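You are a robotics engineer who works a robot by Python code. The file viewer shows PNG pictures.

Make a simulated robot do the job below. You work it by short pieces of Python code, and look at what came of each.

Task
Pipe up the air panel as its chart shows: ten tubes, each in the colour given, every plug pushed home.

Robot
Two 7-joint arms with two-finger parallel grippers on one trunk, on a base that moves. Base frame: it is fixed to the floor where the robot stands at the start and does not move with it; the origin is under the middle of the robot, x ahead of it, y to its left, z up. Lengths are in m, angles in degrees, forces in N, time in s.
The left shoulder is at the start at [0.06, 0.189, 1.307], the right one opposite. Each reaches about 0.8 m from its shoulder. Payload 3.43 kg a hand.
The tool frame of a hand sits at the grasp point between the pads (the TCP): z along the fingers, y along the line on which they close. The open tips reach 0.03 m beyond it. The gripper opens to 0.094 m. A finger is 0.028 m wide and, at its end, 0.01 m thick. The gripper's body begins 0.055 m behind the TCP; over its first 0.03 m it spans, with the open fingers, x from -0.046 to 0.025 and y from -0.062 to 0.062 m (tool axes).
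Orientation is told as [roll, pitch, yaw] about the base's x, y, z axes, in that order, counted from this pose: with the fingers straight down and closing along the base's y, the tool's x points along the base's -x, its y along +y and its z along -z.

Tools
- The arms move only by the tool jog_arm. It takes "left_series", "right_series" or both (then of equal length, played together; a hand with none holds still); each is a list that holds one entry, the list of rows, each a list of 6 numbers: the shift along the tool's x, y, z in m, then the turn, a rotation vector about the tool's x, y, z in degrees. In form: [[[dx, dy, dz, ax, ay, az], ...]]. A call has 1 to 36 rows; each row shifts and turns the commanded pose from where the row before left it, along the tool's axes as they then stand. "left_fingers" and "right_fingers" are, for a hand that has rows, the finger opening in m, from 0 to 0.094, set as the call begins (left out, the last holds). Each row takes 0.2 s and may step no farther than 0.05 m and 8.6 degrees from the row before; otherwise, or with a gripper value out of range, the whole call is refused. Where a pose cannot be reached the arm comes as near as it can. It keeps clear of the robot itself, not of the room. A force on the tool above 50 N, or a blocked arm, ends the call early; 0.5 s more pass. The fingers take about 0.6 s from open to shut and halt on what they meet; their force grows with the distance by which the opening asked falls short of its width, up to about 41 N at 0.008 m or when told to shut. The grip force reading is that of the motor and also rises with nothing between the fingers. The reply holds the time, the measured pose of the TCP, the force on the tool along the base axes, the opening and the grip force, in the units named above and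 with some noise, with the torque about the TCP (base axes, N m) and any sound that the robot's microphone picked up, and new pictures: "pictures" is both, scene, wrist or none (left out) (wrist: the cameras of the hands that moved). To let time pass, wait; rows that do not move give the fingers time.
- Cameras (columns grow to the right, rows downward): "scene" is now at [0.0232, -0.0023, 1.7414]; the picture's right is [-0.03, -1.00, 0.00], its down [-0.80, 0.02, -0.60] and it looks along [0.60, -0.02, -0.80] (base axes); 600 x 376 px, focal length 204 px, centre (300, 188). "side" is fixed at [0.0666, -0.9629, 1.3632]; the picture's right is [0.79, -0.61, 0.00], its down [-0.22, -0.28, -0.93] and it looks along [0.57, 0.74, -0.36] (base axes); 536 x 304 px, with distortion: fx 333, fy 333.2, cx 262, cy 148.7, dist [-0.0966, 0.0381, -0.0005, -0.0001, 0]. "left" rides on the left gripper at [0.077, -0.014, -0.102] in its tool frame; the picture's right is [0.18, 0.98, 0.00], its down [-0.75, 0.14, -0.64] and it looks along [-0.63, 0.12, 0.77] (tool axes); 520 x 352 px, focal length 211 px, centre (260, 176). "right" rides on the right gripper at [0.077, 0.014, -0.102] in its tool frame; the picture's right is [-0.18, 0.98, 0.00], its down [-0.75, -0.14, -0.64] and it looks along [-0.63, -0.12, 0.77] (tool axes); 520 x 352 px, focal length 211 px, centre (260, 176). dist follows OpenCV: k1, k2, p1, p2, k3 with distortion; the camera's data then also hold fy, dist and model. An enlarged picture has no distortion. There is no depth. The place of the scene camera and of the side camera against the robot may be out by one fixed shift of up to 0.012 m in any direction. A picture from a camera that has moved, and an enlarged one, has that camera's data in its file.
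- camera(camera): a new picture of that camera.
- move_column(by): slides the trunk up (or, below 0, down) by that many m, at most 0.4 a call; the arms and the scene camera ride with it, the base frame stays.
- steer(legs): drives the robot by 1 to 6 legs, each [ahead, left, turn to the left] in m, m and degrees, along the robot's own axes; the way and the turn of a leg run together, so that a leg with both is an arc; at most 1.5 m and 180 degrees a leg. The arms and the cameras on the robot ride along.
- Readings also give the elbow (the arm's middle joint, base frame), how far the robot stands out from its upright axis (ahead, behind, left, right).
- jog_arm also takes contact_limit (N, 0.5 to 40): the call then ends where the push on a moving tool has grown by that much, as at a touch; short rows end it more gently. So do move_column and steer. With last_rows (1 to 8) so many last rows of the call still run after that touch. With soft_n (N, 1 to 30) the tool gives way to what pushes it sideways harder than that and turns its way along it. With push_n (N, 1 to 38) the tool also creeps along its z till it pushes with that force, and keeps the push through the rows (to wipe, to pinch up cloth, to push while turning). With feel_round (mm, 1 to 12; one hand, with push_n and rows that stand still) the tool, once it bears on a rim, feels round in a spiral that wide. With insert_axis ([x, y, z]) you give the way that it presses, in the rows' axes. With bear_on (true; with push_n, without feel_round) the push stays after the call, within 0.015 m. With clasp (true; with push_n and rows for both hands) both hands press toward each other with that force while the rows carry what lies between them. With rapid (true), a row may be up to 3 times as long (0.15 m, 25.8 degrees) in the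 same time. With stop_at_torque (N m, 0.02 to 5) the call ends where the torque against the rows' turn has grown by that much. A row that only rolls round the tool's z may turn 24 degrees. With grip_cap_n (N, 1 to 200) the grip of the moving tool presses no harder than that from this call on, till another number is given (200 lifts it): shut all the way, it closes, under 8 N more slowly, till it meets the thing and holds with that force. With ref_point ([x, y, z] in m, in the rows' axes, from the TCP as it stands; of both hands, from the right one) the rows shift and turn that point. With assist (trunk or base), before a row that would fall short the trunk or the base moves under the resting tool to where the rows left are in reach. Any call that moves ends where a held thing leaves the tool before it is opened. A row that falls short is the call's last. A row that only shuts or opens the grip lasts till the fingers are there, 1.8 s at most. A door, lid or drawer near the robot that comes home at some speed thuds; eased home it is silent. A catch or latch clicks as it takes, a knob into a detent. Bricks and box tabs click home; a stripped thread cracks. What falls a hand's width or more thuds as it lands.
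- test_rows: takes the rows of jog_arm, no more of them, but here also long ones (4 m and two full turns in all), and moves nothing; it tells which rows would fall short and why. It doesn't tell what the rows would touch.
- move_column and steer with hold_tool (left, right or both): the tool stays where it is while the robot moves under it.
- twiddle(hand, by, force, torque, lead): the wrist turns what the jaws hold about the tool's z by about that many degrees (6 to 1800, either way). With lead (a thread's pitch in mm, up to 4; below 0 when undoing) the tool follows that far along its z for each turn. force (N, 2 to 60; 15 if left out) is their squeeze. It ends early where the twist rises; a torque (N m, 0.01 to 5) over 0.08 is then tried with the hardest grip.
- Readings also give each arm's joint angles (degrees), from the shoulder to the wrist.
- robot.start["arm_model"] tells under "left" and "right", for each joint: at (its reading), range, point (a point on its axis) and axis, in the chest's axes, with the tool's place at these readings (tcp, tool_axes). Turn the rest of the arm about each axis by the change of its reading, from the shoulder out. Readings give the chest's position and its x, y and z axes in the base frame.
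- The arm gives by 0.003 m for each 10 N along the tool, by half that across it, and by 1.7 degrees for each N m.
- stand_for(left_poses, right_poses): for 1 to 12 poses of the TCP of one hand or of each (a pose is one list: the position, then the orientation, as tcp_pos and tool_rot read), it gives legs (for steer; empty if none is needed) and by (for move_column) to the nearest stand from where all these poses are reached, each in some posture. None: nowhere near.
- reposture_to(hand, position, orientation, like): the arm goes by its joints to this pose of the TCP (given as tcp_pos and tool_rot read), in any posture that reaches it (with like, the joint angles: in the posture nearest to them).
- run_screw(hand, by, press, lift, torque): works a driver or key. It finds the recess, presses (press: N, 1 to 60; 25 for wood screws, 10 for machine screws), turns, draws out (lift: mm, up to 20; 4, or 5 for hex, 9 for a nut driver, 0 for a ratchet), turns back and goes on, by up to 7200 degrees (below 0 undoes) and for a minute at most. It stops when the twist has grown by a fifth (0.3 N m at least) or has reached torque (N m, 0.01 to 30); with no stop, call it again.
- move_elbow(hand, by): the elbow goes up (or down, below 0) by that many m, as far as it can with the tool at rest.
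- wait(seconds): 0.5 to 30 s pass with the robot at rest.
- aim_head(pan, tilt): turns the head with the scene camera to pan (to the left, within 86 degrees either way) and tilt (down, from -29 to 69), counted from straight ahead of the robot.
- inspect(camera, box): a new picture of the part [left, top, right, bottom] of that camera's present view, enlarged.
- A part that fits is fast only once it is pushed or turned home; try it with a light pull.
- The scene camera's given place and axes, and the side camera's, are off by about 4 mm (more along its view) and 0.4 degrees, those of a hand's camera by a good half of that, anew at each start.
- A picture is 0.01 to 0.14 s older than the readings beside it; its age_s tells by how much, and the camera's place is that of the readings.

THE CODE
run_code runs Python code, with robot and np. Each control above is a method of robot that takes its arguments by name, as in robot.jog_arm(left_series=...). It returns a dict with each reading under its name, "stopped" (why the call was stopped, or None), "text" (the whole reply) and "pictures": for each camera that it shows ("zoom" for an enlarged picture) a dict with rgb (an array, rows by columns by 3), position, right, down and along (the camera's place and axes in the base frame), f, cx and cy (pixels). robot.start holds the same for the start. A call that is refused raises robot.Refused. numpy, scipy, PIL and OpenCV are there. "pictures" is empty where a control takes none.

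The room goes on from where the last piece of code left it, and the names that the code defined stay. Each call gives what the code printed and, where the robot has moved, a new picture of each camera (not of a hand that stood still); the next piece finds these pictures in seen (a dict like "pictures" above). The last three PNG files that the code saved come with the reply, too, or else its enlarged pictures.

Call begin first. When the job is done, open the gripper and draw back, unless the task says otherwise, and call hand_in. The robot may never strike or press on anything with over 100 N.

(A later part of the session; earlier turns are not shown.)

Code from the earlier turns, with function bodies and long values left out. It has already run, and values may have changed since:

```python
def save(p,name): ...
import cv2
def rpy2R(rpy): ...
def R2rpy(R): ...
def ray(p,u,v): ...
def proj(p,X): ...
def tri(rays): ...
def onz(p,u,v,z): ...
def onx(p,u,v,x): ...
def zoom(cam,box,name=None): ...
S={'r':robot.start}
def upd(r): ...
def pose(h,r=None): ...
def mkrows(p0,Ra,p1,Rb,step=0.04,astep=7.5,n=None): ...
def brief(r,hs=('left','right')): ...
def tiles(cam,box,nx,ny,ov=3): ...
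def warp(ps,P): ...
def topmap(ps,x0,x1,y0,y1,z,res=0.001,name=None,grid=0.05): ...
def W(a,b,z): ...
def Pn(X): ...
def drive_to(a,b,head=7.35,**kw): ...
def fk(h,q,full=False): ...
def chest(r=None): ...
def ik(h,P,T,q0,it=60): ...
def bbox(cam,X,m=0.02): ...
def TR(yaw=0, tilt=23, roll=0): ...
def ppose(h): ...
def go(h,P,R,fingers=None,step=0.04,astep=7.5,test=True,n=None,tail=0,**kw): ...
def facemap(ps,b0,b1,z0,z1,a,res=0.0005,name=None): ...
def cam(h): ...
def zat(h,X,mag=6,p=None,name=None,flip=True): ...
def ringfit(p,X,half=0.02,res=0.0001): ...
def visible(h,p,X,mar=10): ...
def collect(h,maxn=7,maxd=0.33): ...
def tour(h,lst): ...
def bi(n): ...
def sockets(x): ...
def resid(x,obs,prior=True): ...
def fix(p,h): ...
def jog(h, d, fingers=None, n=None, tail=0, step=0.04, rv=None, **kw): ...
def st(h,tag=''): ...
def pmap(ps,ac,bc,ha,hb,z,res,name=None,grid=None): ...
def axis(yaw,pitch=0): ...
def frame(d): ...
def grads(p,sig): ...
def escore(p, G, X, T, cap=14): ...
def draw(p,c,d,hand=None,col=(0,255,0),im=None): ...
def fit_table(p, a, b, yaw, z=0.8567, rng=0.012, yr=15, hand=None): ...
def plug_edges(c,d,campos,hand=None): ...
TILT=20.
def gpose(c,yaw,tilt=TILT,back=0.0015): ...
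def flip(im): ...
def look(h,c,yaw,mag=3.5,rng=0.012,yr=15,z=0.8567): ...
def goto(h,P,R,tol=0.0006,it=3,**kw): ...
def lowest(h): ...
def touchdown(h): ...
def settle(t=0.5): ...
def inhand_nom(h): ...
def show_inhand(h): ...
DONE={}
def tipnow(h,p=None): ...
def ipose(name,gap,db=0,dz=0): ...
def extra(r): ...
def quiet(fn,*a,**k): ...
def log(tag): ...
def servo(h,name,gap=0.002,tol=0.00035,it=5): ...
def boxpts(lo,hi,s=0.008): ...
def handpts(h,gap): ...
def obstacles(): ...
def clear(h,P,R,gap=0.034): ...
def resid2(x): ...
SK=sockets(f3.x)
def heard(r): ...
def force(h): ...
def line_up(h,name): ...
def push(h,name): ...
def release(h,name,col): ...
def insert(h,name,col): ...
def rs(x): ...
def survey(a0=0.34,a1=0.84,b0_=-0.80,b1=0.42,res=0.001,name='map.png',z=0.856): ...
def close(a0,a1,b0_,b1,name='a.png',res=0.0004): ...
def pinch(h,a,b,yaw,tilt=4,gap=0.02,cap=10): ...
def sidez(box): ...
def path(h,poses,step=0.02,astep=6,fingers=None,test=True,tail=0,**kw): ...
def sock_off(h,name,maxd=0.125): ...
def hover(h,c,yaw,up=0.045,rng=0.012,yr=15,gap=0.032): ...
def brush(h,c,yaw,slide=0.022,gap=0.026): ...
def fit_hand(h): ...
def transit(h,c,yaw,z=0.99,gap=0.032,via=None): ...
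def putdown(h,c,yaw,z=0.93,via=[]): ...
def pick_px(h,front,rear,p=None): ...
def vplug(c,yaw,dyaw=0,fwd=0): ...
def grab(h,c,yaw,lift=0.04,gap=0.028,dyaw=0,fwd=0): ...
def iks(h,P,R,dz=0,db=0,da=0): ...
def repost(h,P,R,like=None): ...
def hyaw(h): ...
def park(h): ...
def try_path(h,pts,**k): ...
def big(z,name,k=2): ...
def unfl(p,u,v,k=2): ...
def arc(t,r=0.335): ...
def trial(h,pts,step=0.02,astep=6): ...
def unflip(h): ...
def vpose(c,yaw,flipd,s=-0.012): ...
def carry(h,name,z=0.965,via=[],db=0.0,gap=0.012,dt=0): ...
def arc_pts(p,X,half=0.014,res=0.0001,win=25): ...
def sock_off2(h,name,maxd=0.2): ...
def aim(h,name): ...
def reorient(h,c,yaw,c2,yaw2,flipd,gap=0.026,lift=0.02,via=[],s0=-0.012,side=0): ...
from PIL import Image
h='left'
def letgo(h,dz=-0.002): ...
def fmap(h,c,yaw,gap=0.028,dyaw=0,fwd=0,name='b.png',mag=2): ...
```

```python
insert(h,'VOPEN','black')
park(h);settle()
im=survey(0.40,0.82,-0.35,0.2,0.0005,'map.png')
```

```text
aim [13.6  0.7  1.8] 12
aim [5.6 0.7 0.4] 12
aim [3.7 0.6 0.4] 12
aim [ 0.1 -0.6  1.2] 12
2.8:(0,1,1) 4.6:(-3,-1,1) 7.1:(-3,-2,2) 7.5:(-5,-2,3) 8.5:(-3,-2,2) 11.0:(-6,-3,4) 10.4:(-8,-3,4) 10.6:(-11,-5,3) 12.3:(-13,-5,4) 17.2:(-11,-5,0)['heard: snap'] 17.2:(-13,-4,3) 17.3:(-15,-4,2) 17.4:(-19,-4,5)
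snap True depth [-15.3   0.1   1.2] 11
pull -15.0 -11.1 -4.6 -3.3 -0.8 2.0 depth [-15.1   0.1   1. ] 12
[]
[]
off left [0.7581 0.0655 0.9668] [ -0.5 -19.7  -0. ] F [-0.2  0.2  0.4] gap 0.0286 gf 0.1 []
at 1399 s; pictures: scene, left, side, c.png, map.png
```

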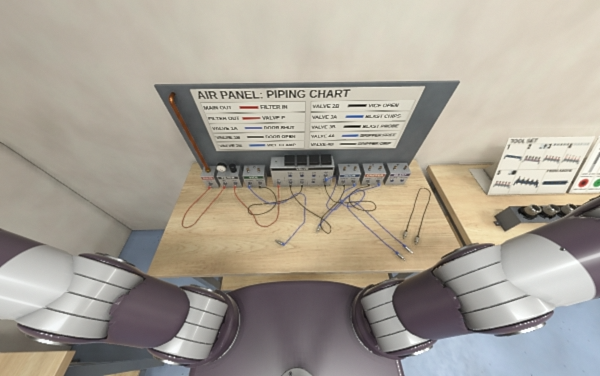

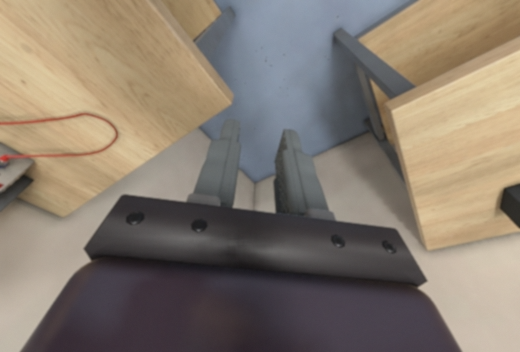

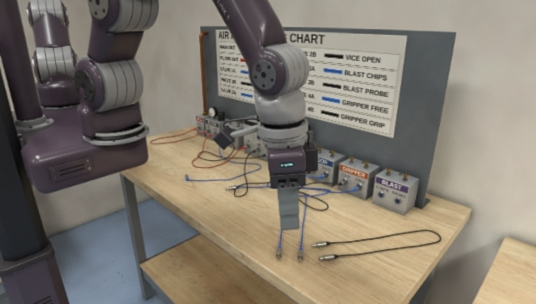

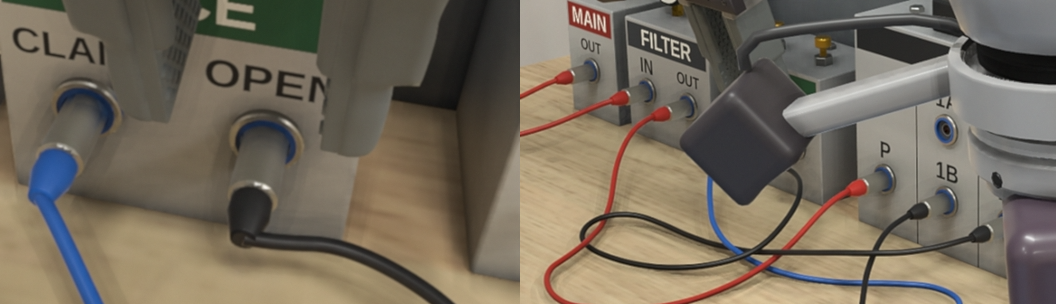

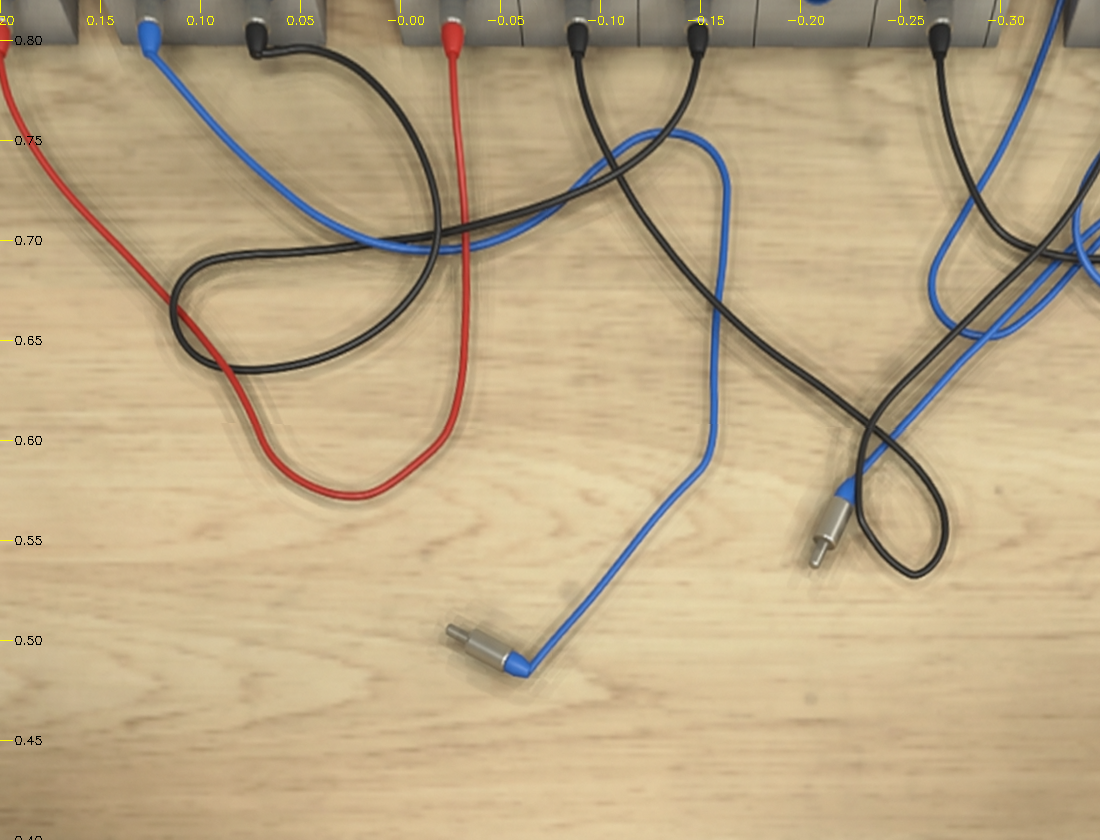

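```python
D0=dict(DONE)
for extra in[{}, {'2A':'blue'}]:
    DONE.update(extra)
    print(extra,[round(clear('right',*ipose('3B',g),gp),4) for g,gp in[(0.012,0.012),(-0.015,0.012),(-0.015,0.028)]])
DONE.clear();DONE.update(D0)
c=[0.501,-0.035];yaw=61
transit(h,c,yaw,via=[(W(0.50,0.12,1.02),TR(60,5))])
c,yaw,s,im=hover(h,c,yaw)
Image.fromarray(im).save('a.png');brief(S['r'])
fmap(h,c,yaw,0.026)
```

```text
{} [np.float64(0.028), np.float64(0.0018), np.float64(0.0018)]
{'2A': 'blue'} [np.float64(0.028), np.float64(0.0018), np.float64(0.0018)]
clear 0.2177
hover left [ 0.4891 -0.057   0.9304] [  0.2 -20.   61.1] F [-0.1 -0.4  0. ] gap 0.0312 gf 0.1 []
plug [ 0.5002 -0.0357  0.8567] 62.1 score 0.58
left [0.4924 0.006  0.9304] [  0.2 -20.   68.5] F [0.0, -0.4, 0.0] gap 0.0312 gf 0.1 q [-35.5, 27.0, 59.5, 79.4, -51.8, 25.5, 145.7]
right [ 0.3761 -0.6365  1.0989] [  0.2  -5.  -37.4] F [0.6, 0.3, 0.1] gap 0.0285 gf 0.0 q [76.3, 27.1, 8.8, 109.9, 5.6, 30.0, -36.1]
at 1404 s; pictures: scene, left, side, a.png, b.png
```

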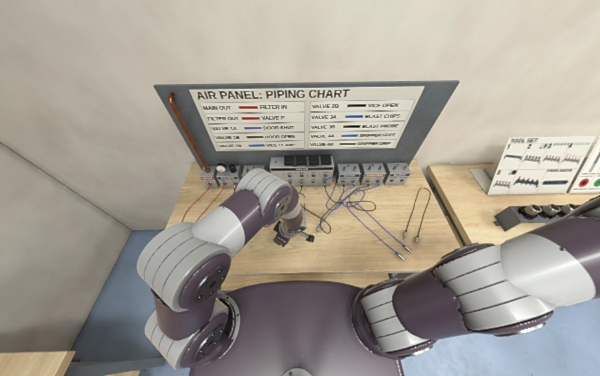

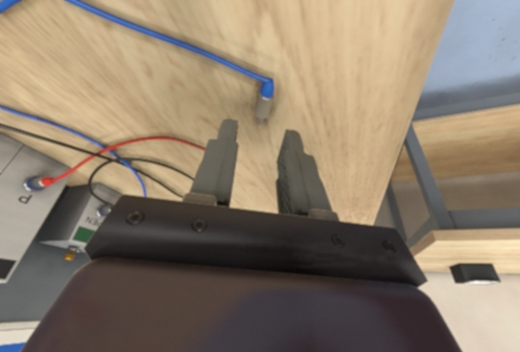

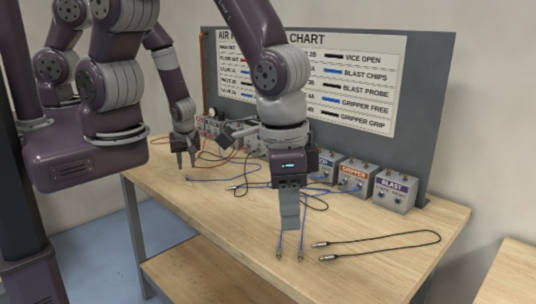

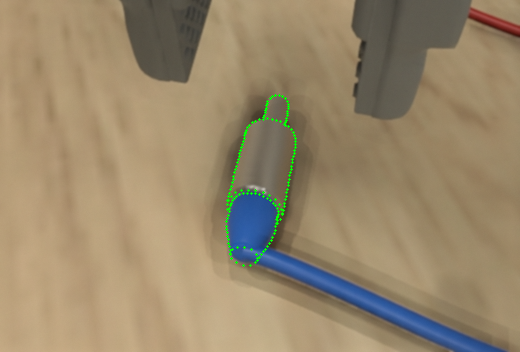

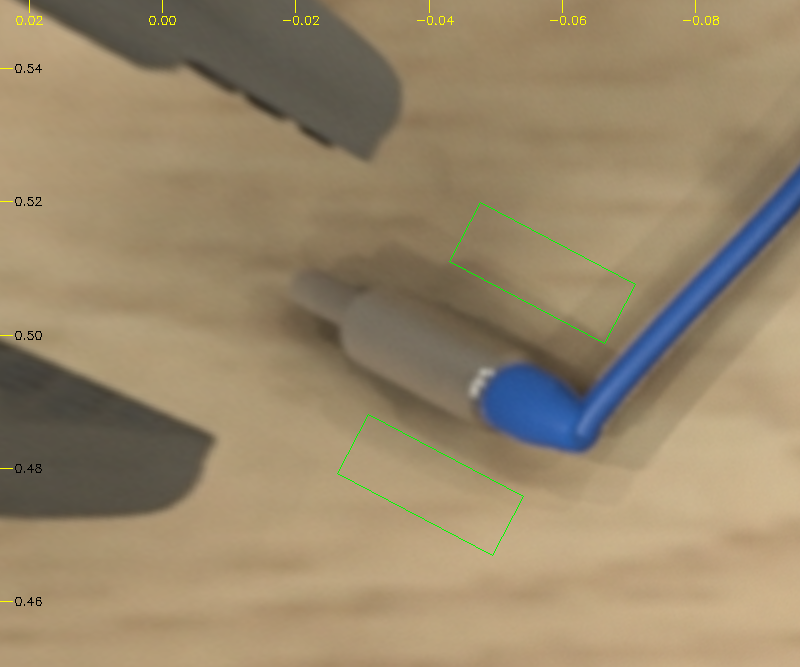

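```python
grab(h,c,yaw,lift=0.05,gap=0.026)
```

```text
plug [ 0.4999 -0.0364  0.8567] 61.8 score 0.65
STOPPED: stopped in row 8 (left hand): the force on the tool changed by as much as was asked; the commanded pose now li
touch left [ 0.4875 -0.0581  0.8837] [  0.  -19.6  62.1] F [-0.4  0.3 -0.7] gap 0.0267 gf 0.1 []
lowest 0.8504
fine [-0.4  0.1  0.2] 0.65
shut left [ 0.4877 -0.0581  0.8837] [  0.1 -19.6  62.1] F [0.  0.1 0.3] gap 0.0112 gf 41.0 []
lifted left [ 0.4889 -0.0565  0.9312] [  0.1 -19.6  62.1] F [ 0.2 -1.  -0.7] gap 0.0112 gf 40.9 []
inhand ax,lat,up(mm) [ 0.4 -0.6 -0.6] pitch,yaw [ 0.2 -0.2] score 0.74 tip off [ 0.4 -0.7 -0.5]
at 1413 s; pictures: scene, left, side, a.png
```

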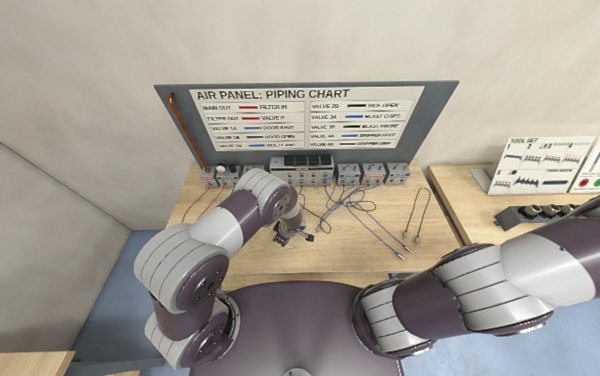

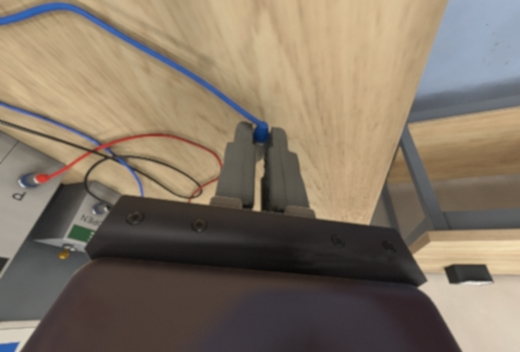

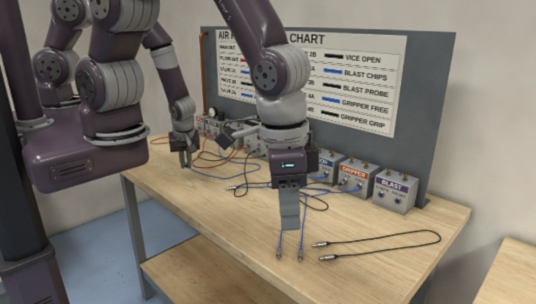

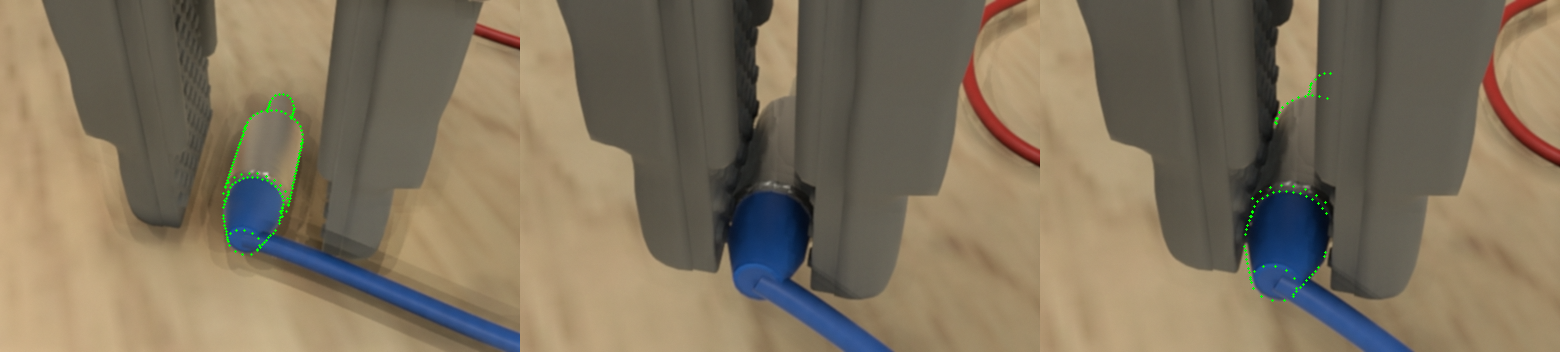

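```python
carry(h,'2A',z=0.995,via=[(W(0.58,-0.045,0.965),TR(45,TILT)),(W(0.67,-0.07,0.995),TR(18,TILT))])
brief(S['r'])
```

```text
above left [ 0.7407 -0.1504  0.9966] [  0.3 -20.2   0.2] F [-0.5 -0.7  0.6] gap 0.0112 gf 40.6 []
inhand ax,lat,up(mm) [-0.1 -1.  -0.4] pitch,yaw [0.9 0.6] score 0.77 tip off [-0.1 -0.6  0.1]
before left [ 0.7498 -0.1481  0.9653] [ -0.2 -20.1  -0.3] F [ 0.4 -0.2 -0.5] gap 0.0112 gf 41.4 []
inhand ax,lat,up(mm) [ 0.4 -0.8 -0.6] pitch,yaw [0.6 0.7] score 0.76 tip off [ 0.4 -0.4 -0.3]
arcs {'P': (46, 46), '1A': (90, 90), '1B': (56, 56), '2A': (31, 31), '3A': (90, 90), '3B': (90, 90), '4A': (48, 54), '4B': (49, 50)} off [ 0.13 -0.88  0.58 -0.09]
to go (mm) [10.5 -0.3  1.1] dir [1.    0.007 0.011]
left [ 0.7626 -0.051   0.9653] [ -0.2 -20.1   7.1] F [0.4, -0.1, -0.5] gap 0.0112 gf 41.4 q [-24.2, 70.3, 9.2, 50.9, -14.7, 31.8, 35.0]
right [ 0.3764 -0.6365  1.0989] [  0.2  -4.9 -37.4] F [-0.3, -0.3, 0.0] gap 0.0285 gf 0.1 q [76.3, 27.1, 8.9, 109.9, 5.6, 30.0, -36.3]
at 1420 s; pictures: scene, left, side, b.png
```

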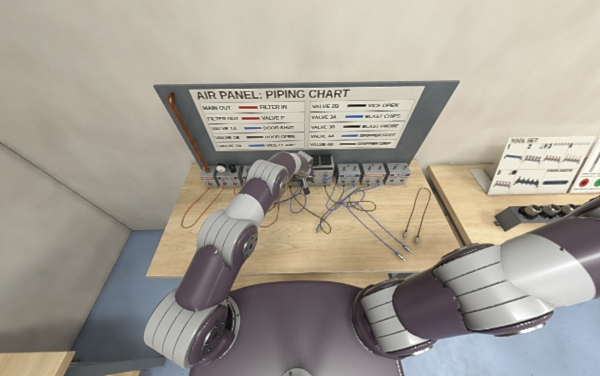

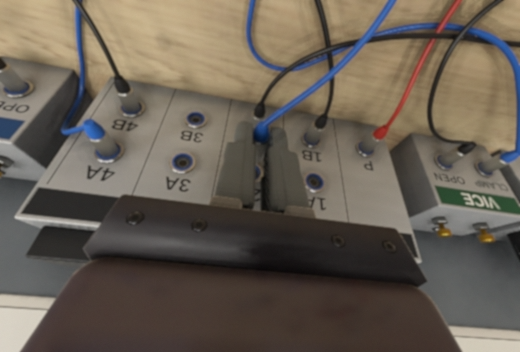

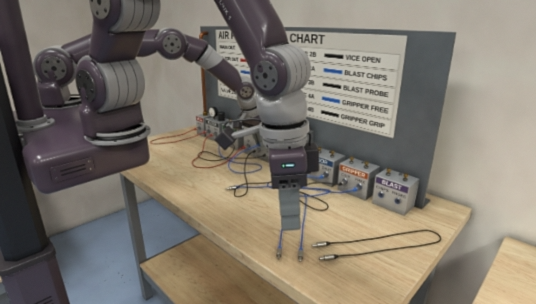

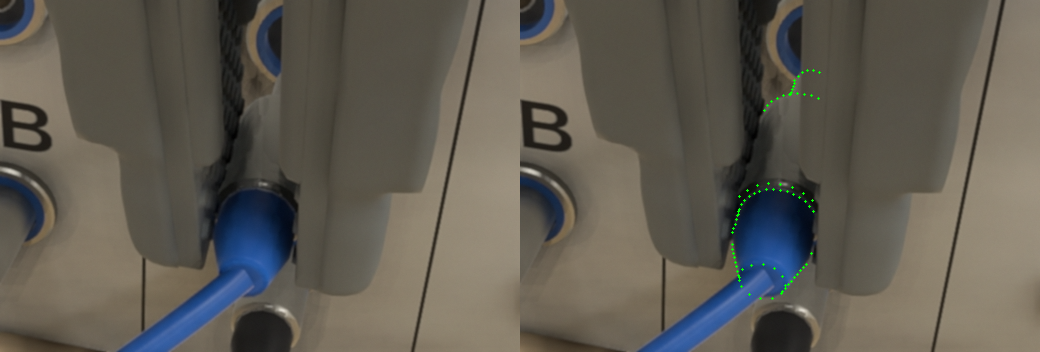

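```python
ps=[fix(zat(h,W(0.775,SK[n][1],0.89),mag=4),h) for n in['P','1B','2B','4B']]
im=pmap(ps,0.78,-0.147,0.03,0.14,0.89,0.0002,None,0.01)
for a in(0.76,0.77,0.78):
    v=int((0.81-a)/0.0002);cv2.line(im,(0,v),(im.shape[1],v),(0,255,0),1)
Image.fromarray(im).save('a.png')
z=zat('side',W(0.78,-0.15,0.9),mag=6);Image.fromarray(cv2.resize(z['rgb'],None,fx=2,fy=2,interpolation=cv2.INTER_CUBIC)).save('b.png')
```

```text
at 1420 s; pictures: a.png, b.png
```

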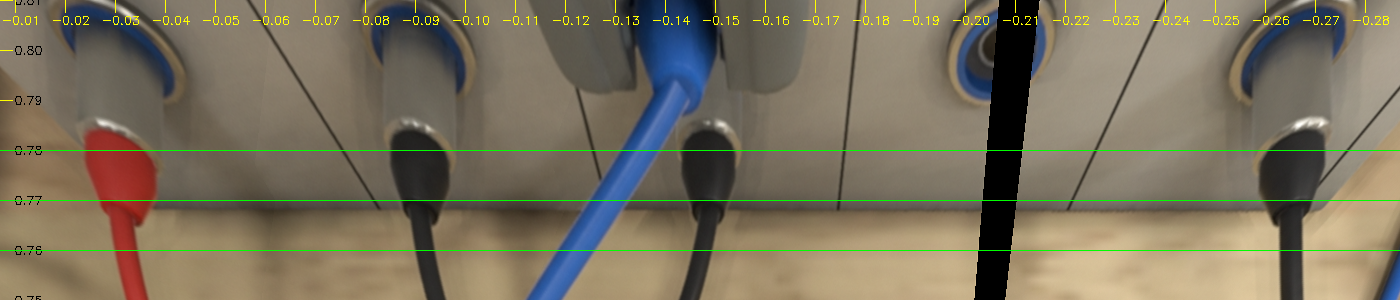

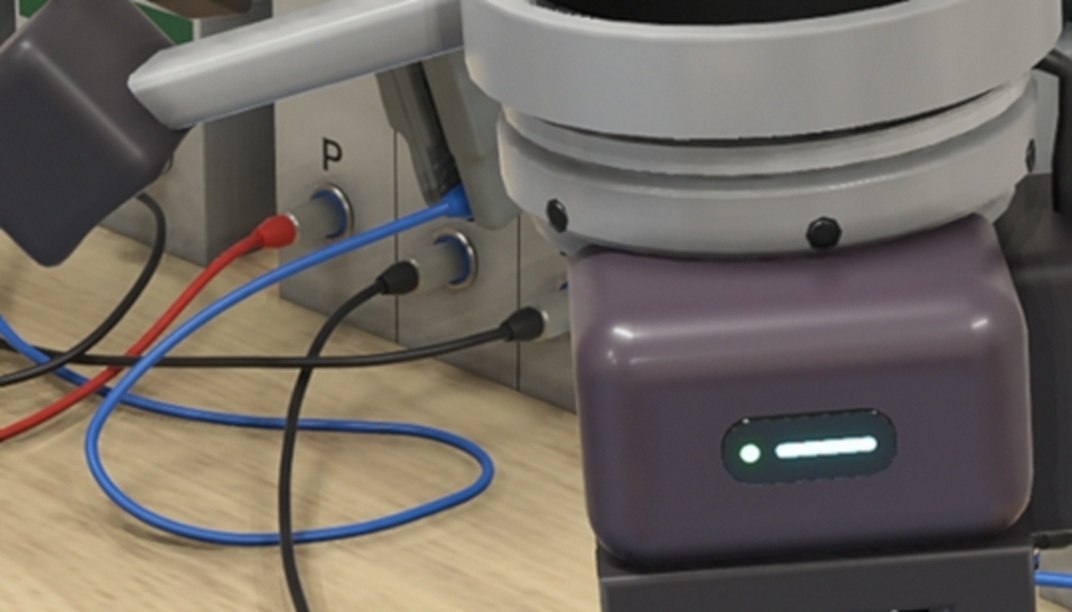

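```python
insert(h,'2A','blue')
park(h);settle()
im=survey(0.36,0.82,-0.82,0.05,0.0007,'map.png')
```

```text
aim [10.5 -0.3  1.1] 24
aim [ 5.8 -0.2 -0.3] 25
aim [ 2.7 -0.2  0.5] 26
aim [ 1.5  1.  -0.3] 24
0.2:(1,1,-0) 2.1:(0,0,-1) 4.3:(-3,-0,-1) 6.3:(-3,0,-1) 8.6:(-5,1,0) 9.9:(-4,1,-0) 9.9:(-7,0,0) 11.0:(-10,-1,2) 11.6:(-13,-2,-0) 15.2:(-9,-1,0)['heard: snap'] 16.5:(-11,1,2) 16.6:(-14,-0,0) 16.7:(-19,1,1)
snap True depth [-15.5  -0.1   0. ] 27
pull -12.7 -5.9 -4.0 1.2 2.5 depth [-15.5  -0.1  -0. ] 26
[]
[]
off left [ 0.7572 -0.1476  1.0182] [ -0.1 -20.   -0.2] F [ 0.2 -0.1  0.7] gap 0.0281 gf 0.1 []
at 1445 s; pictures: scene, left, side, c.png, map.png
```

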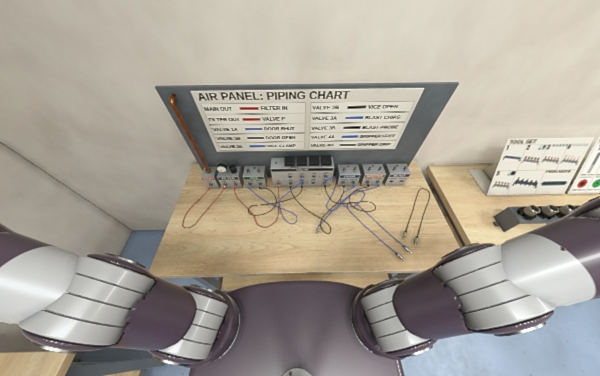

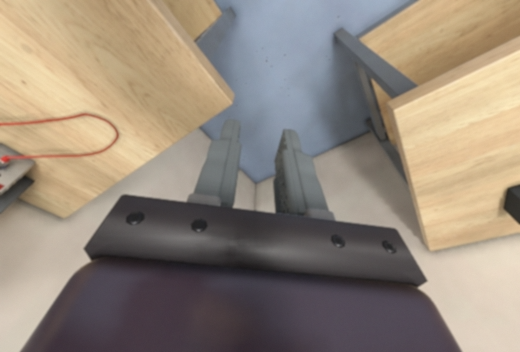

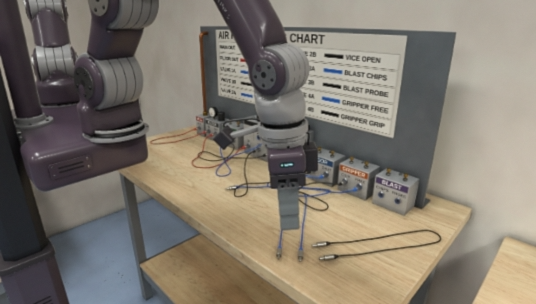

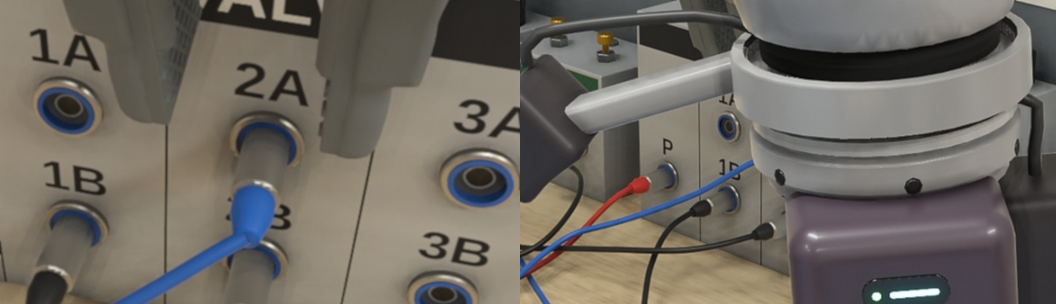

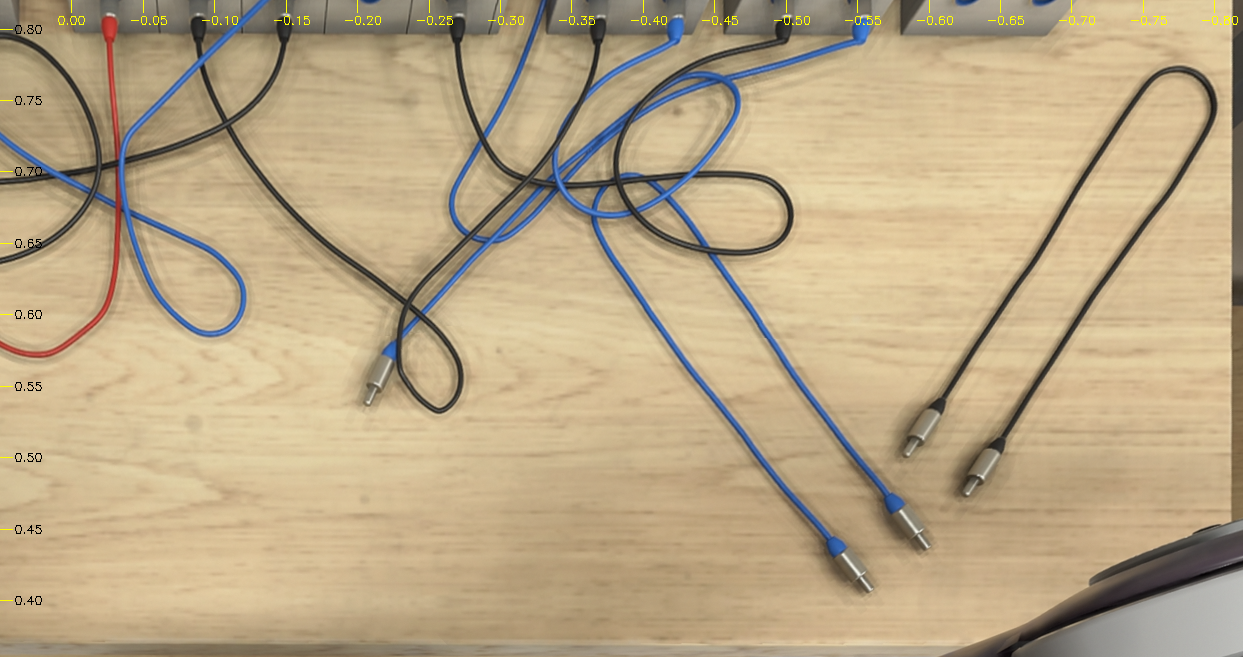

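```python
tg=dict(R1=gpose([0.512,-0.592],151),R2=gpose([0.485,-0.632],150),C1=gpose([0.415,-0.551],-143),C2=gpose([0.445,-0.592],-143),s3B=ipose('3B',-0.015),s3A=ipose('3A',-0.015),PROBE=ipose('PROBE',-0.015),CHIPS=ipose('CHIPS',-0.015))
for db in(-0.15,-0.22):
    print('base b',-0.115+db)
    for n,(P,R) in tg.items():
        o=iks('right',P,R,db=db)
        print(' ',n,[(round(m),q.round().astype(int).tolist()) for m,q in o[:2]])
```

```text
base b -0.265
  R1 []
  R2 []
  C1 [(34, [8, 63, 10, 113, 121, -16, 16]), (8, [8, 28, 75, 66, -29, 29, 164])]
  C2 [(15, [14, 35, 66, 63, -30, 32, 157]), (7, [14, 27, 88, 40, 156, -40, -30])]
  s3B []
  s3A [(8, [-25, 86, 2, 27, -12, 47, 32])]
  PROBE [(18, [22, 87, 4, 33, 12, 37, -30])]
  CHIPS [(25, [17, 80, 10, 42, 11, 30, -25])]
base b -0.335
  R1 [(1, [16, 48, 59, 42, 6, 50, -171])]
  R2 []
  C1 [(29, [-5, 66, 4, 117, 135, -14, 15]), (3, [-5, 60, 16, 110, -42, 16, -169])]
  C2 [(20, [2, 72, -6, 116, 138, -19, 3]), (8, [2, 35, 65, 66, -24, 31, 164])]
  s3B []
  s3A []
  PROBE [(27, [15, 78, 11, 44, 10, 28, -23])]
  CHIPS [(30, [9, 75, 13, 48, 8, 25, -15])]
at 1445 s; pictures: none, as the robot has not moved
```

```python
for db in(-0.335,):
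    print('base b',-0.115+db)
    for n,(P,R) in tg.items():
        o=iks('right',P,R,db=db)
        print(' ',n,[(round(m),q.round().astype(int).tolist()) for m,q in o[:2]])
print(S['r']['text'])
```

```text
base b -0.45
  R1 [(7, [0, 56, 34, 71, 16, 38, -165]), (2, [0, 79, -14, 102, -162, -32, 12])]
  R2 [(3, [6, 52, 38, 76, 15, 34, -169]), (1, [6, 77, -13, 108, -163, -28, 7])]
  C1 []
  C2 [(2, [-17, 75, -12, 115, 162, -21, -1]), (1, [-17, 38, 61, 65, -12, 35, 171])]
  s3B []
  s3A []
  PROBE [(33, [3, 73, 14, 51, 2, 22, -4])]
  CHIPS [(32, [-3, 73, 14, 50, -3, 23, 6])]
clock: 1445.3
left_tcp_pos: [0.2316, 0.4808, 1.0866]
left_tool_rot: [0.0, -4.9, 52.2]
left_wrist_force: [-0.2, -1.2, 0.3]
left_mean force: [-0.21, 0.08, 0.22]
left_moment: [-0.01, -0.01, 0.01]
left_finger_gap: 0.0281
left_grip_force: 0.1
left_joint angles: [74.8, 22.4, 22.3, 102.4, 5.2, 28.8, -34.6]
left_elbow: [0.1996, 0.2914, 1.4996]
right_tcp_pos: [0.3741, -0.637, 1.0996]
right_tool_rot: [0.2, -5.0, -37.4]
right_wrist_force: [-0.8, 0.1, 0.3]
right_mean force: [-0.07, -0.22, 0.48]
right_moment: [-0.02, -0.04, -0.03]
right_finger_gap: 0.0285
right_grip_force: 0.0
right_joint angles: [76.3, 27.6, 9.5, 109.4, 5.7, 29.4, -36.3]
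right_elbow: [0.2945, -0.4614, 1.51]
trunk travel left (down, up): [-0.837, 0.153]
robot x, y, heading: [0.1367, -0.0979, 7.6]
stands out: [0.249, 0.257, 0.609, 0.614]
chest position: [0.1376, -0.0989, 1.2639]
chest axes: [[0.9912, 0.1323, -0.0001], [-0.1323, 0.9912, 0.0], [0.0001, 0.0, 1.0]]
head pan, tilt: [-1.5, 52.9]
at 1445 s; pictures: none, as the robot has not moved
```

```python
drive_to(0.12,-0.47);settle()
im=survey(0.36,0.82,-0.85,-0.15,0.0006,'map.png')
```

```text
base [ 0.1181 -0.4682  0.    ] 7.0 None [0.25, 0.256, 0.611, 0.612]
at 1448 s; pictures: scene, right, left, side, map.png
```

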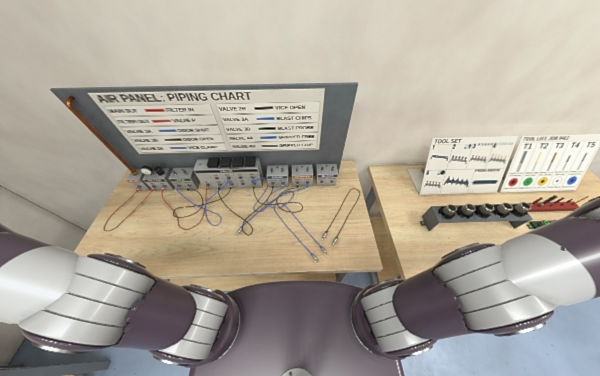

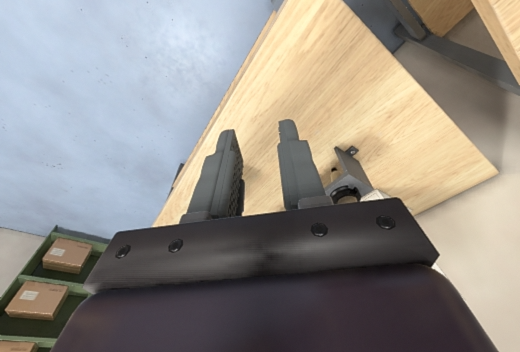

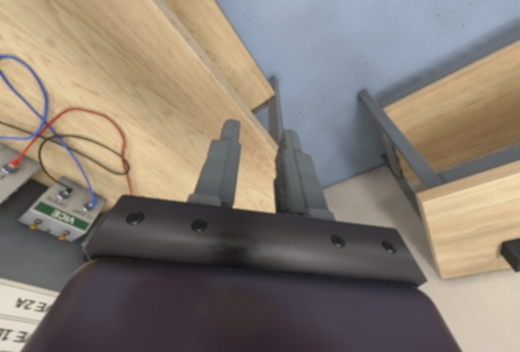

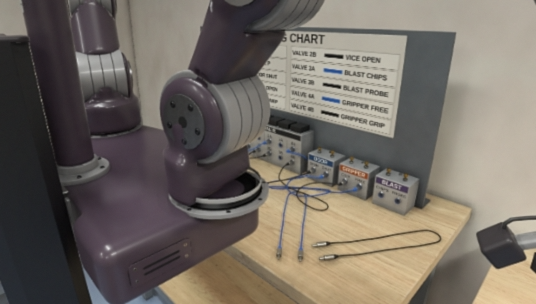

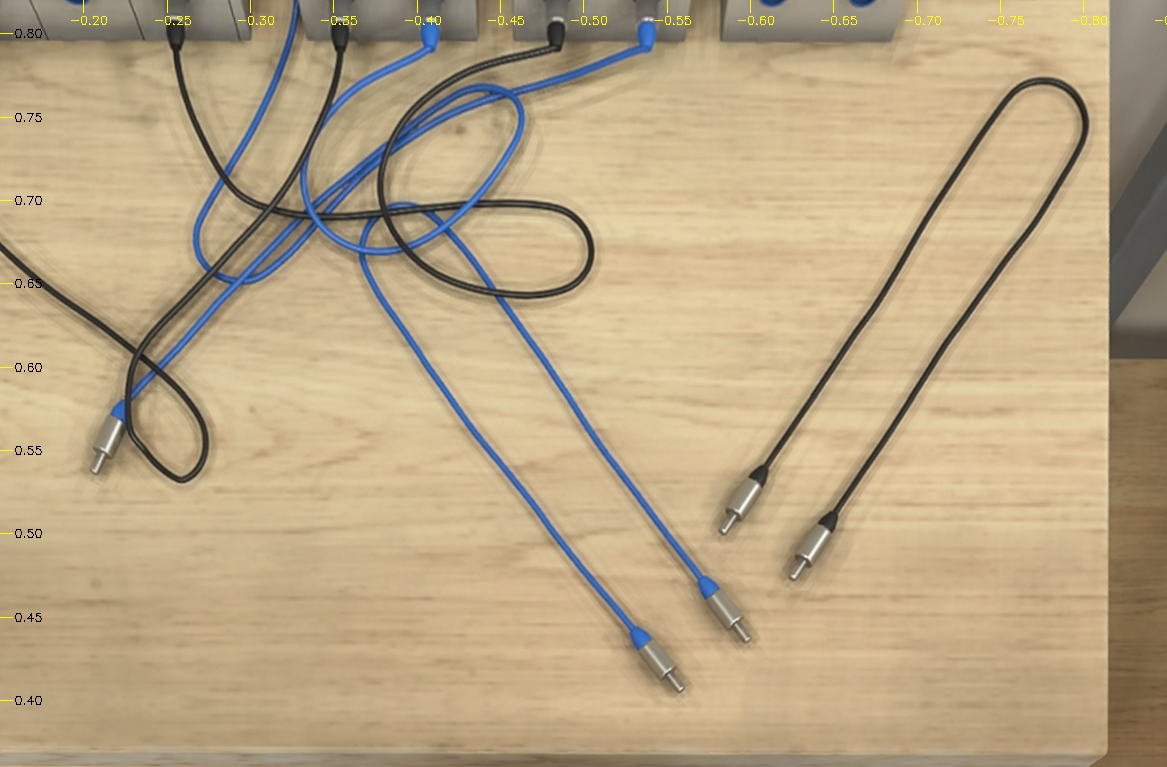

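```python
h='right'
c=[0.511,-0.591];yaw=150
transit(h,c,yaw,via=[(W(0.46,-0.84,1.07),TR(0,0)),(W(0.57,-0.70,1.03),TR(70,3)),(W(0.56,-0.63,0.99),TR(120,14))])
c,yaw,s,im=hover(h,c,yaw)
Image.fromarray(im).save('a.png');brief(S['r'])
fmap(h,c,yaw,0.026)
```

```text
clear 0.1366
hover right [ 0.5342 -0.6067  0.93  ] [  0.  -19.9 150.4] F [0.5 0.2 0. ] gap 0.0316 gf 0.1 []
plug [ 0.5115 -0.5927  0.8567] 146.4 score 0.62
left [0.2818 0.1325 1.0862] [ 0.  -4.8 51.4] F [-0.2, 0.3, -0.2] gap 0.0281 gf 0.1 q [74.8, 22.4, 22.3, 102.4, 5.2, 28.8, -34.7]
right [ 0.6074 -0.5334  0.93  ] [  0.  -19.9 157.7] F [0.5, 0.3, 0.0] gap 0.0316 gf 0.1 q [-2.2, 53.8, 21.2, 85.1, 16.7, 38.2, -163.4]
at 1457 s; pictures: scene, right, side, a.png, b.png
```

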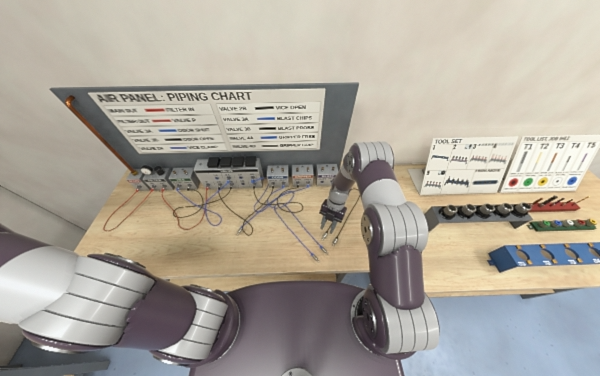

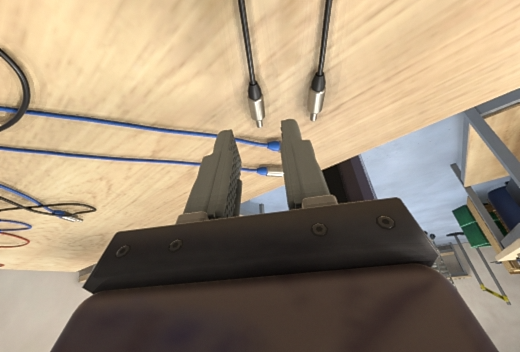

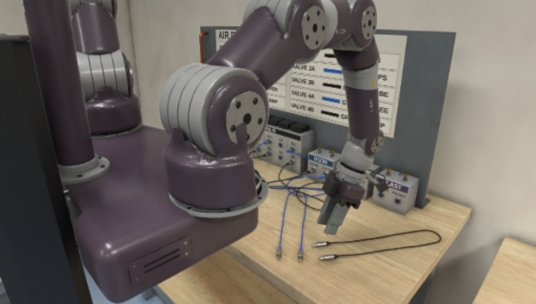

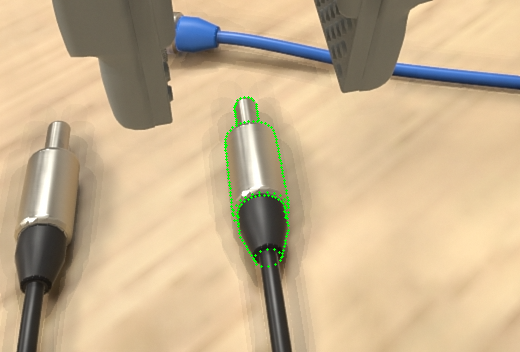

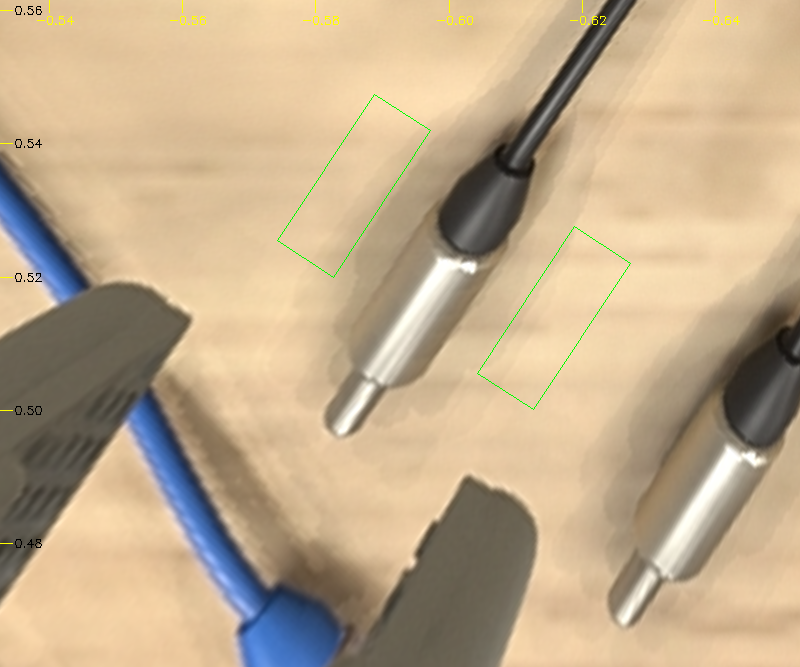

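```python
grab(h,c,yaw,lift=0.04,gap=0.026)
```

```text
plug [ 0.5127 -0.5917  0.8567] 146.5 score 0.6
STOPPED: stopped in row 8 (right hand): the force on the tool changed by as much as was asked; the commanded pose now l
touch right [ 0.5314 -0.603   0.8823] [ -0.1 -20.1 146.6] F [-0.5 -0.   0.8] gap 0.0263 gf 0.1 []
lowest 0.8493
fine [-0.  -0.6  0.2] 0.6
shut right [ 0.5309 -0.6051  0.8838] [ -0.1 -20.1 146.6] F [ 0.9 -0.1  0. ] gap 0.0111 gf 40.4 []
lifted right [ 0.5321 -0.6047  0.9222] [ -0.1 -20.1 146.6] F [-0.1  0.4 -0.3] gap 0.0111 gf 41.3 []
inhand ax,lat,up(mm) [0.6 0.1 0.6] pitch,yaw [-2.2 -0.4] score 0.72 tip off [ 0.6 -0.1 -0.7]
at 1465 s; pictures: scene, right, side, a.png
```

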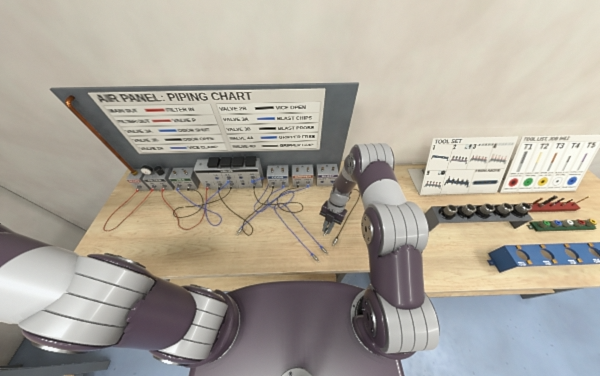

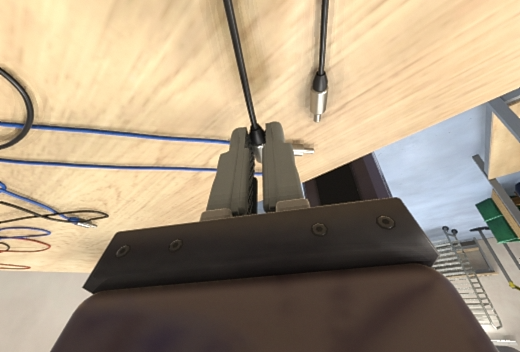

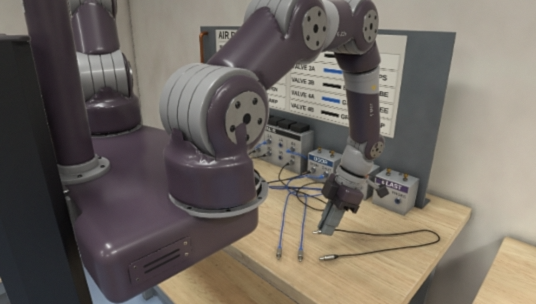

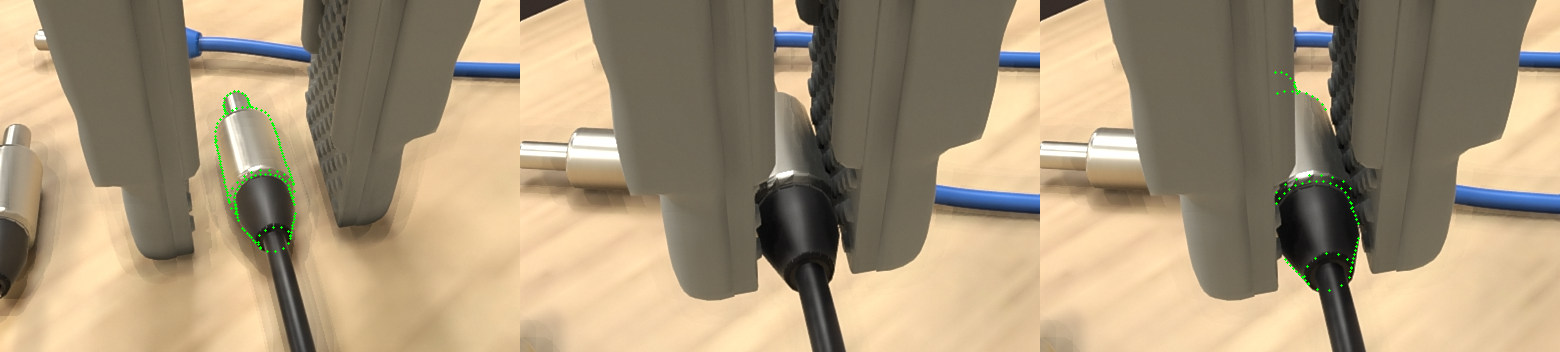

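```python
path(h,[(W(0.555,-0.555,0.94),TR(120,TILT)),(W(0.62,-0.52,0.955),TR(85,TILT)),(W(0.68,-0.52,0.965),TR(50,TILT))],step=0.02,astep=7)
settle();st(h);brief(S['r'])
```

```text
right [ 0.6793 -0.5191  0.965 ] [ -0.3 -19.9  50.1] F [-0.2  0.6 -0.6] gap 0.0111 gf 41.0 []
left [0.2815 0.1325 1.0862] [-0.1 -4.8 51.5] F [-0.2, 0.0, -0.1] gap 0.0281 gf 0.1 q [74.9, 22.3, 22.3, 102.5, 5.2, 28.8, -34.7]
right [ 0.7401 -0.4279  0.965 ] [ -0.3 -19.9  57.4] F [-0.3, 0.6, -0.6] gap 0.0111 gf 41.0 q [-10.4, 57.0, 12.0, 80.7, 41.6, 19.2, -78.3]
at 1469 s; pictures: scene, right, side
```

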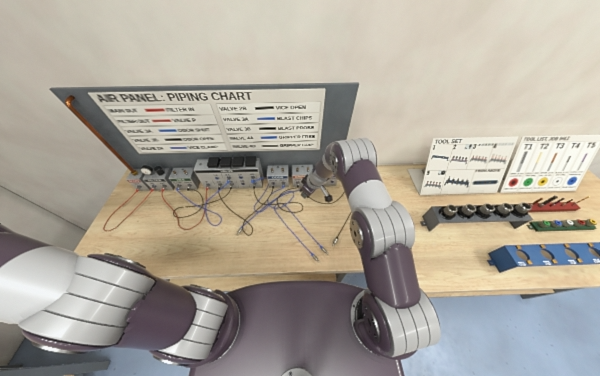

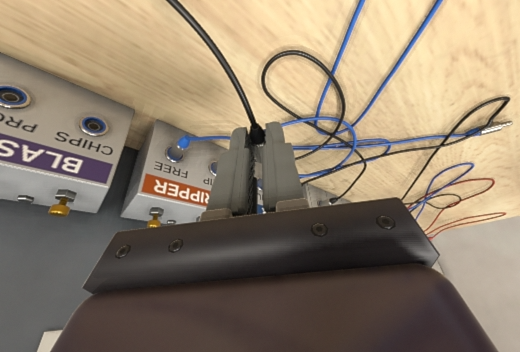

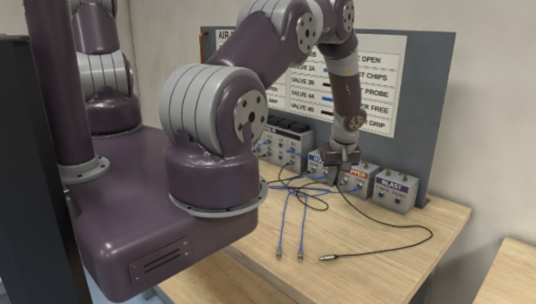

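```python
carry(h,'PROBE',z=0.975,via=[(W(0.705,-0.57,0.985),TR(20,TILT))])
brief(S['r'])
```

```text
above right [ 0.7409 -0.6599  0.9725] [  0.2 -19.6  -0.2] F [ 0.4 -0.3  0. ] gap 0.0111 gf 41.6 []
inhand ax,lat,up(mm) [ 0.6 -0.4  0.2] pitch,yaw [-0.3  0. ] score 0.67 tip off [ 0.6 -0.4 -0. ]
before right [ 0.7481 -0.6618  0.9199] [  0.  -20.1   0.1] F [ 0.7 -0.2  0. ] gap 0.0111 gf 41.2 []
inhand ax,lat,up(mm) [ 1.1 -0.1 -0.5] pitch,yaw [-0.5 -0.9] score 0.72 tip off [ 1.1 -0.6 -0.8]
arcs {'GGRIP': (56, 56), 'GFREE': (50, 50), 'CHIPS': (90, 90), 'PROBE': (24, 24)} off [-0.25  0.15  0.14 -0.04]
to go (mm) [ 9.3  0.5 -2.9] dir [ 1.    -0.016 -0.008]
left [0.2815 0.1324 1.0863] [ 0.  -4.8 51.5] F [0.3, -0.3, 0.4] gap 0.0281 gf 0.1 q [74.9, 22.4, 22.3, 102.4, 5.3, 28.8, -34.8]
right [ 0.8266 -0.5607  0.9199] [  0.  -20.1   7.4] F [0.7, -0.1, 0.0] gap 0.0111 gf 41.2 q [0.5, 74.5, 0.0, 70.8, 1.4, 14.5, -2.2]
at 1475 s; pictures: scene, right, side, b.png
```

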